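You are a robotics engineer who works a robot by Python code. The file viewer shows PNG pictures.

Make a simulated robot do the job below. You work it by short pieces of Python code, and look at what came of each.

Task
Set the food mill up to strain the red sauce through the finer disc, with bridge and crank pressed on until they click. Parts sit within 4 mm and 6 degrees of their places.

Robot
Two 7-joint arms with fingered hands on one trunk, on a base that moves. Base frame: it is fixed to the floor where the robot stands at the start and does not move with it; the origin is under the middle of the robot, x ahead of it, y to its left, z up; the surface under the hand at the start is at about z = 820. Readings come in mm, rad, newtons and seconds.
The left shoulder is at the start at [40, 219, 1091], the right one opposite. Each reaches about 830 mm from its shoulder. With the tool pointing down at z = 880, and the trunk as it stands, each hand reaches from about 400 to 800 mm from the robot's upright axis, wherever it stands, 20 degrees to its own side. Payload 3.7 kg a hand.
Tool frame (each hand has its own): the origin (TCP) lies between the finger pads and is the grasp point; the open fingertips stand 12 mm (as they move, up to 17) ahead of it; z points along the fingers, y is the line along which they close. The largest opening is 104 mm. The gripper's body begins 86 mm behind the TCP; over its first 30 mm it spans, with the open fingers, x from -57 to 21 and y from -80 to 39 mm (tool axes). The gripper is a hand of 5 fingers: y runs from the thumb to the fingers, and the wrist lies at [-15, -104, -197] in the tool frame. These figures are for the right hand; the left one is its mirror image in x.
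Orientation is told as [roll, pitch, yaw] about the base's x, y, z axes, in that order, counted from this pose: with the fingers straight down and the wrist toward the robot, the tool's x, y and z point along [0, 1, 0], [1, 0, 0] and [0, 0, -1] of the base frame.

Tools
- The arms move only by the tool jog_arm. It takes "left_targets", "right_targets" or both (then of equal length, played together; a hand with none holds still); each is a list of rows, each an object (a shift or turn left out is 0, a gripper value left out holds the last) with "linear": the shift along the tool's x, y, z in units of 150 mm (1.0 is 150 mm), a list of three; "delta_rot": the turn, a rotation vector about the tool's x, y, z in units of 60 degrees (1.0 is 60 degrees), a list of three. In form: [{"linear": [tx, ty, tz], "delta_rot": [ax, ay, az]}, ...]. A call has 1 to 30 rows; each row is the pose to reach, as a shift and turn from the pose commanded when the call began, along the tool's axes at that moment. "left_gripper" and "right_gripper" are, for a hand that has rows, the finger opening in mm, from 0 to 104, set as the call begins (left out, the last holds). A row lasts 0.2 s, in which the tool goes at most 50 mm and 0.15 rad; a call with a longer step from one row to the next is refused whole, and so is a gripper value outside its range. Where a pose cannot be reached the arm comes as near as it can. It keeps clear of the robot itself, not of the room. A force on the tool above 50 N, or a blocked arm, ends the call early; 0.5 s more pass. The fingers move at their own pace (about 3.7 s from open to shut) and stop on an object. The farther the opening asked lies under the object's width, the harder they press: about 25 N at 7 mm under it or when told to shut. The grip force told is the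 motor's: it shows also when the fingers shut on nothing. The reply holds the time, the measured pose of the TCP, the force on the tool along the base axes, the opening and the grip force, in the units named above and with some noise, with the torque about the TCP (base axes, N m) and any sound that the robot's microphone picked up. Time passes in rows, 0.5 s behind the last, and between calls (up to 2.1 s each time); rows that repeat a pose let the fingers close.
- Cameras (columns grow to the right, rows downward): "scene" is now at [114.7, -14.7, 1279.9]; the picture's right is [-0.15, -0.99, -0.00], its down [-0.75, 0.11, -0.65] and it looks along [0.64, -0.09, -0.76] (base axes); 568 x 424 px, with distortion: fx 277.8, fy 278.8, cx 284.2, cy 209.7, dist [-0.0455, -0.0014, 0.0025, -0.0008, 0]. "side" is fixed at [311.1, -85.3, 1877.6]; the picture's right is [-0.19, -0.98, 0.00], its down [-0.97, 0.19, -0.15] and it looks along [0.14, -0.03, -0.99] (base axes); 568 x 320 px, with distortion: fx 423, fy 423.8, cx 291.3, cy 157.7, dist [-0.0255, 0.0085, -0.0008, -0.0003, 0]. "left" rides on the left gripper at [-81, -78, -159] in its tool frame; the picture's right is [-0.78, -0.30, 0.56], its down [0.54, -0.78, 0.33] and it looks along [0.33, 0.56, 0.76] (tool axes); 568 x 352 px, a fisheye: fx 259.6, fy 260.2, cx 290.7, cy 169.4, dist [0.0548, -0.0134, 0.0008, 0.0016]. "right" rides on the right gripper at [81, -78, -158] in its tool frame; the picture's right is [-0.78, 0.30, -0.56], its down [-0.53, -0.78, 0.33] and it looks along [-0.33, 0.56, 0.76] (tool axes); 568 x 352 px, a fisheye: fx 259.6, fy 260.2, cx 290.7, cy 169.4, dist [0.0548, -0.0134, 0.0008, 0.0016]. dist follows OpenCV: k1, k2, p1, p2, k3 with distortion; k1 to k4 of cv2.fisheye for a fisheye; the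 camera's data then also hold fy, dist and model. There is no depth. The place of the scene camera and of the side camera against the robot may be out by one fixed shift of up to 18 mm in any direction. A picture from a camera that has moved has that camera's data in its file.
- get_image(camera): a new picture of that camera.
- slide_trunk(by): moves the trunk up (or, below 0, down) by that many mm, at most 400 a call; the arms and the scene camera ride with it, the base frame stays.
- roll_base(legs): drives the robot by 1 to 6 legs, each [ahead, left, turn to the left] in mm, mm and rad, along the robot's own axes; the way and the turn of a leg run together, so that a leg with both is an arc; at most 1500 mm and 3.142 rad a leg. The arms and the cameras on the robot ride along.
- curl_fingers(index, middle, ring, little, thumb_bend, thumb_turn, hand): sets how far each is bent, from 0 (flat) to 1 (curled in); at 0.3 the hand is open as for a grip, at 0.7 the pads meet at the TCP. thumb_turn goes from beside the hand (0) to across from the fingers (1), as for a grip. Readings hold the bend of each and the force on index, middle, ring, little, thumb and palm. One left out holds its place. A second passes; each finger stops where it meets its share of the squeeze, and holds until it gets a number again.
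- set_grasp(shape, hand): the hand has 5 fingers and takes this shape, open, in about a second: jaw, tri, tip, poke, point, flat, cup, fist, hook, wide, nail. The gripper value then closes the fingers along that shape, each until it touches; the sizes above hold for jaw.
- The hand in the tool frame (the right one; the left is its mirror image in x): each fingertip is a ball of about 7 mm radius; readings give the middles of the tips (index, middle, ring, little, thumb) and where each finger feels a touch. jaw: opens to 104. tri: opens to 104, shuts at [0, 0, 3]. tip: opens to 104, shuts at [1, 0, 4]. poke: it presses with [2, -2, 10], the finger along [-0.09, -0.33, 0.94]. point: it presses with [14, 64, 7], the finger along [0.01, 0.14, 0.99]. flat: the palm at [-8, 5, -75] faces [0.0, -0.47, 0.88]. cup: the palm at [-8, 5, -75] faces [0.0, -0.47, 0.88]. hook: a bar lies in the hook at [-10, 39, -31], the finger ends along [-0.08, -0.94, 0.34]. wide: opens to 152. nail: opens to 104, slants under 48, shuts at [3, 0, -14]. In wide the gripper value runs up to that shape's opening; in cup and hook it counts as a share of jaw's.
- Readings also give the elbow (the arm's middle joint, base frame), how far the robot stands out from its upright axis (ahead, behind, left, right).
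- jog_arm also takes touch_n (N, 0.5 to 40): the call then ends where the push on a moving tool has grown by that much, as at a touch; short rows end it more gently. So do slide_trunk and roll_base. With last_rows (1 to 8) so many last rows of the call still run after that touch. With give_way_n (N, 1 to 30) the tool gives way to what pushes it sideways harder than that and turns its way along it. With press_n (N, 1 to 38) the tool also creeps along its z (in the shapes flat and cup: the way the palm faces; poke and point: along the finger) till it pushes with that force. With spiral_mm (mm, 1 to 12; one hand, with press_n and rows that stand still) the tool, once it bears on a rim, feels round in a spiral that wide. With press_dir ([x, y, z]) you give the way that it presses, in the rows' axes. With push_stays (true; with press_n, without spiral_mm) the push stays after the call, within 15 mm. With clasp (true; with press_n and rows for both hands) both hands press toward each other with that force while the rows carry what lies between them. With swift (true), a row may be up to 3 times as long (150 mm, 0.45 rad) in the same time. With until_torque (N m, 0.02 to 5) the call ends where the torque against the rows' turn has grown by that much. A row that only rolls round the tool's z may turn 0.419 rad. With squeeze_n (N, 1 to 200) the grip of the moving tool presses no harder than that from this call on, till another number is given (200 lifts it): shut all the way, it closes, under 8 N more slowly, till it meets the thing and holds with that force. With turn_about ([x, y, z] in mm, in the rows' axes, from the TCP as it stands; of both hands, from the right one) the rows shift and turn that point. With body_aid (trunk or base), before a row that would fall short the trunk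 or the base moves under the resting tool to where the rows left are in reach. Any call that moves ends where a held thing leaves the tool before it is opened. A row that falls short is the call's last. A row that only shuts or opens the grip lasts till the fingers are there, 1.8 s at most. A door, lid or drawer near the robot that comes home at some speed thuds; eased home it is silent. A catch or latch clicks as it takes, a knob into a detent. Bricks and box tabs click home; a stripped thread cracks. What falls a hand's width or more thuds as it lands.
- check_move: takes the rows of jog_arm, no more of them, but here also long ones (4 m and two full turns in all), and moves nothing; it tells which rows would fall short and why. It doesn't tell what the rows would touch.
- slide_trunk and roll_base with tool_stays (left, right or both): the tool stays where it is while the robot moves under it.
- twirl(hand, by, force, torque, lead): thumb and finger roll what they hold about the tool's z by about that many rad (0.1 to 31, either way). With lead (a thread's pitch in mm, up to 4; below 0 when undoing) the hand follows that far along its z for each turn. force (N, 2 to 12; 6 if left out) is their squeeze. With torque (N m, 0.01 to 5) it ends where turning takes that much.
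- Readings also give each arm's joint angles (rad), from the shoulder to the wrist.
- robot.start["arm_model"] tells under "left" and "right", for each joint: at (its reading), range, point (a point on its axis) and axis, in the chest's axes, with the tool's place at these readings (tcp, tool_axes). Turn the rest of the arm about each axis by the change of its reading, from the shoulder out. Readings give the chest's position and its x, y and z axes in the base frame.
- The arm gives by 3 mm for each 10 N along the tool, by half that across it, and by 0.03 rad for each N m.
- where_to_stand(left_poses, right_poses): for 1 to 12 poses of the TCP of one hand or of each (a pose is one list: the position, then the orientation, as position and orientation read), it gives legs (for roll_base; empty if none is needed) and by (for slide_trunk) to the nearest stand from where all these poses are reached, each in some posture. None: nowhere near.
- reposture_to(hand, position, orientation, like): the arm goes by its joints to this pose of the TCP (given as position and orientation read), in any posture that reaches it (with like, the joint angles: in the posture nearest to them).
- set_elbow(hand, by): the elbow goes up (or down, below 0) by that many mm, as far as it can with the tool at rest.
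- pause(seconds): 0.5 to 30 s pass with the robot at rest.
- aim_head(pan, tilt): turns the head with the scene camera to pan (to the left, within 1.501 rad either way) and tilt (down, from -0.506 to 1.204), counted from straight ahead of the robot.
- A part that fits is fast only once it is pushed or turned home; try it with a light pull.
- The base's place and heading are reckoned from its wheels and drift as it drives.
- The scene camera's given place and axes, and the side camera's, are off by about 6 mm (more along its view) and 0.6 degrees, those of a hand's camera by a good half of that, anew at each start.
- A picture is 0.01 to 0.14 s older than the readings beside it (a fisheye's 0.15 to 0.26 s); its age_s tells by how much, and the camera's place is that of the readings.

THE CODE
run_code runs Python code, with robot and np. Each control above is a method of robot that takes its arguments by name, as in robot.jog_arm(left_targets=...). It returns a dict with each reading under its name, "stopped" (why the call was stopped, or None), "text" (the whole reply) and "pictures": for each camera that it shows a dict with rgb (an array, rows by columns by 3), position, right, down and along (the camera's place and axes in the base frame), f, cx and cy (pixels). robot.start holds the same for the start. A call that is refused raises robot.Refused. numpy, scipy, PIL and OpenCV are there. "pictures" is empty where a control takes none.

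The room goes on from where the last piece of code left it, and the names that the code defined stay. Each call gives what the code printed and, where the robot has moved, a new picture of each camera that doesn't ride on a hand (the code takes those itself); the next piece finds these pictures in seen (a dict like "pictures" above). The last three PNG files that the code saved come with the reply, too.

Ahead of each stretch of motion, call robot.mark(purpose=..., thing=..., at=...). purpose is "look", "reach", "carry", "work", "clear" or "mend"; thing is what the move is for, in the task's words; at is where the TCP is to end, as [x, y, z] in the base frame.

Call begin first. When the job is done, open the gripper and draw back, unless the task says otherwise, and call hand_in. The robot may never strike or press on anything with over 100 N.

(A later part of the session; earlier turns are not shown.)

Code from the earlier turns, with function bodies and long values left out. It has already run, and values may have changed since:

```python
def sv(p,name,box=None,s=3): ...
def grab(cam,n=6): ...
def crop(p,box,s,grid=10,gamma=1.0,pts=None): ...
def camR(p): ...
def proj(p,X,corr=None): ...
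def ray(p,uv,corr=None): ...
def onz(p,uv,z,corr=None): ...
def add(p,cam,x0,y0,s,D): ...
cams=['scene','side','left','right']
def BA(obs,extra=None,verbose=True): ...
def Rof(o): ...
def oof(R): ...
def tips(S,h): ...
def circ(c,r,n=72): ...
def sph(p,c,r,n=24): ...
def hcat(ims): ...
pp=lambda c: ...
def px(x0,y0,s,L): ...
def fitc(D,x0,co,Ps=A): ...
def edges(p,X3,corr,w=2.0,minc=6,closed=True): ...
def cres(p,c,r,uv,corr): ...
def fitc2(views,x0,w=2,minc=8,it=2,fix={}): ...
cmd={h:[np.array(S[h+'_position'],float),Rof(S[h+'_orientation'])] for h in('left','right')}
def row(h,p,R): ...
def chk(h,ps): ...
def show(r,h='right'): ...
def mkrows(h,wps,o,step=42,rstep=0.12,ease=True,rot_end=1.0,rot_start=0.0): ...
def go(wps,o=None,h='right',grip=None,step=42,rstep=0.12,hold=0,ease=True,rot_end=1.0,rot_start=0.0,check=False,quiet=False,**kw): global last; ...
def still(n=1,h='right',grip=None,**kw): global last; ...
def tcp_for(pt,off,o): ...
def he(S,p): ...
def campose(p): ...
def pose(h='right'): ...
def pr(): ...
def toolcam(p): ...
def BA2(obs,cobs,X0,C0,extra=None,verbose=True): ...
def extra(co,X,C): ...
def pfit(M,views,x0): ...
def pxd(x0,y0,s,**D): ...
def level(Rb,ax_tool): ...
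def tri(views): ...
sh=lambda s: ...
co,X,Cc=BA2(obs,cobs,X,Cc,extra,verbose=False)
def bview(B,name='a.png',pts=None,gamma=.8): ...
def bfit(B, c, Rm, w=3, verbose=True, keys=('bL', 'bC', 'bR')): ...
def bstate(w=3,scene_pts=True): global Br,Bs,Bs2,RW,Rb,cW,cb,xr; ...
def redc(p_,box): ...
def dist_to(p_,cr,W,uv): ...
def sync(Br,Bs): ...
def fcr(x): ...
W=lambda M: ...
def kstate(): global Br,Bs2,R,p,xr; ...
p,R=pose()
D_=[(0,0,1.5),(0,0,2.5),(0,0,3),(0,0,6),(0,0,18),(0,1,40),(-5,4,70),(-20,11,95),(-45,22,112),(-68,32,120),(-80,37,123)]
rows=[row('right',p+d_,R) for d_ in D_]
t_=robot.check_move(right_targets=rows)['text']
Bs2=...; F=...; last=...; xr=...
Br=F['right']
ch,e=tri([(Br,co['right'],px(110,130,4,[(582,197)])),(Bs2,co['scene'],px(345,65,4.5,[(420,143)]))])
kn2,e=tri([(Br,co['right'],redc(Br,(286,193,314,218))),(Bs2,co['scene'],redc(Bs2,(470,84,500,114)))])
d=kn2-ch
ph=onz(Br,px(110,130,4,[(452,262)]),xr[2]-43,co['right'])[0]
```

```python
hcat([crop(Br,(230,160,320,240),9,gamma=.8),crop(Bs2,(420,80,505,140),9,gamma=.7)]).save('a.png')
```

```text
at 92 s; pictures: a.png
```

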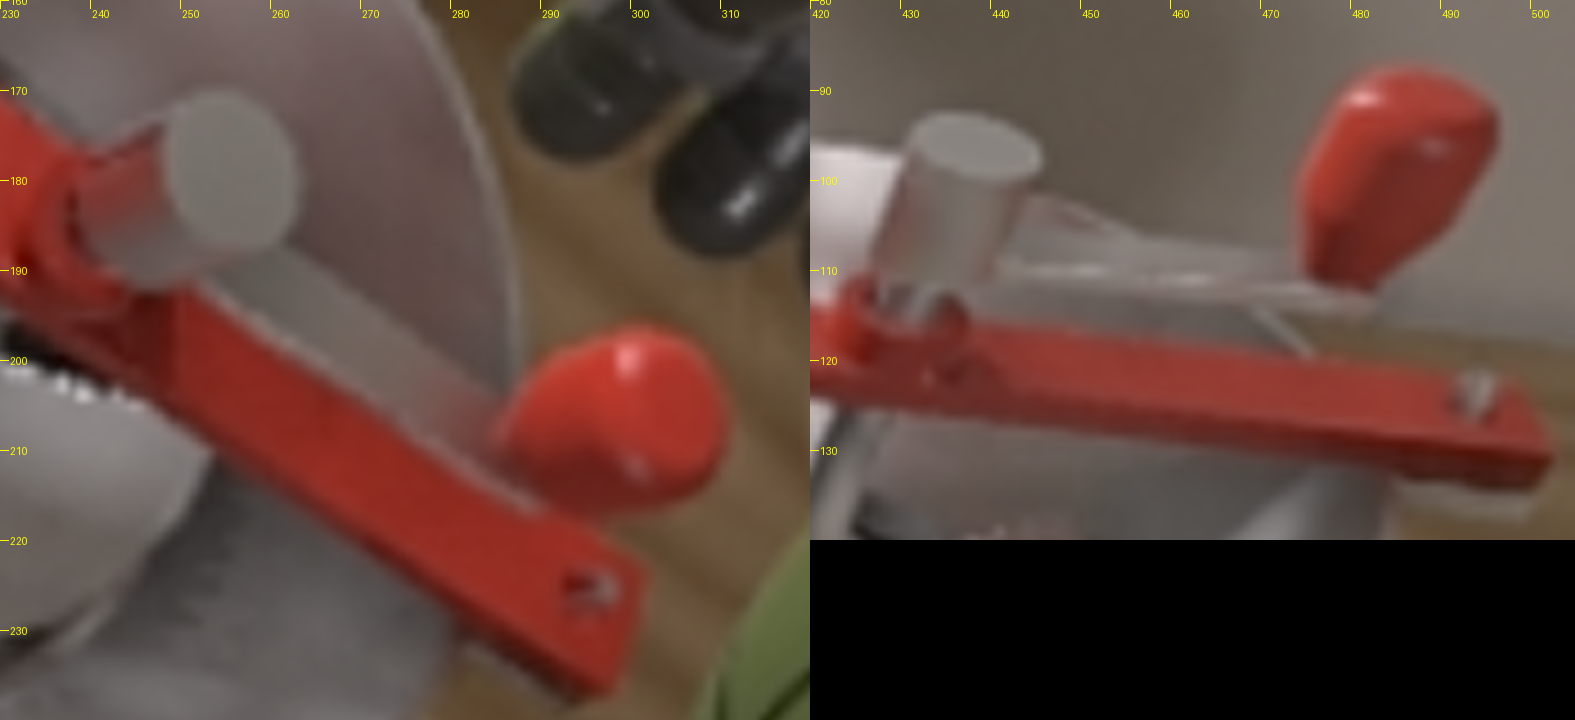

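```python
def line3(a,b):
    _,d1=ray(Br,px(230,160,9,a),co['right']);_,d2=ray(Bs2,px(330,80,9,b),co['scene'])
    v=np.cross(np.cross(*d1),np.cross(*d2)); v/=np.linalg.norm(v); v*=-np.sign(v[1]); return v.round(3),np.degrees(np.arcsin(v[2])).round(1)
print('arm',line3([(200,285),(520,503)],[(1010,266),(1370,299)]))
print('bridge',line3([(180,392),(610,682)],[(1000,404),(1550,456)]))
kn2,e=tri([(Br,co['right'],px(230,160,9,[(619,425)])),(Bs2,co['scene'],redc(Bs2,(470,84,500,114)))]); d=kn2-ch; print(d.round(1),np.degrees(np.arctan2(d[2],np.linalg.norm(d[:2]))-np.arctan2(8,74)).round(1),e)
```

```text
arm (array([-0.306, -0.952,  0.017]), np.float64(0.9))
bridge (array([-0.337, -0.941,  0.038]), np.float64(2.2))
[-20.8 -73.    3.2] -3.7 [0.35, 0.35]
at 92 s; pictures: none, as the robot has not moved
```

Request:
hand_in()

```text
Handed in.
```

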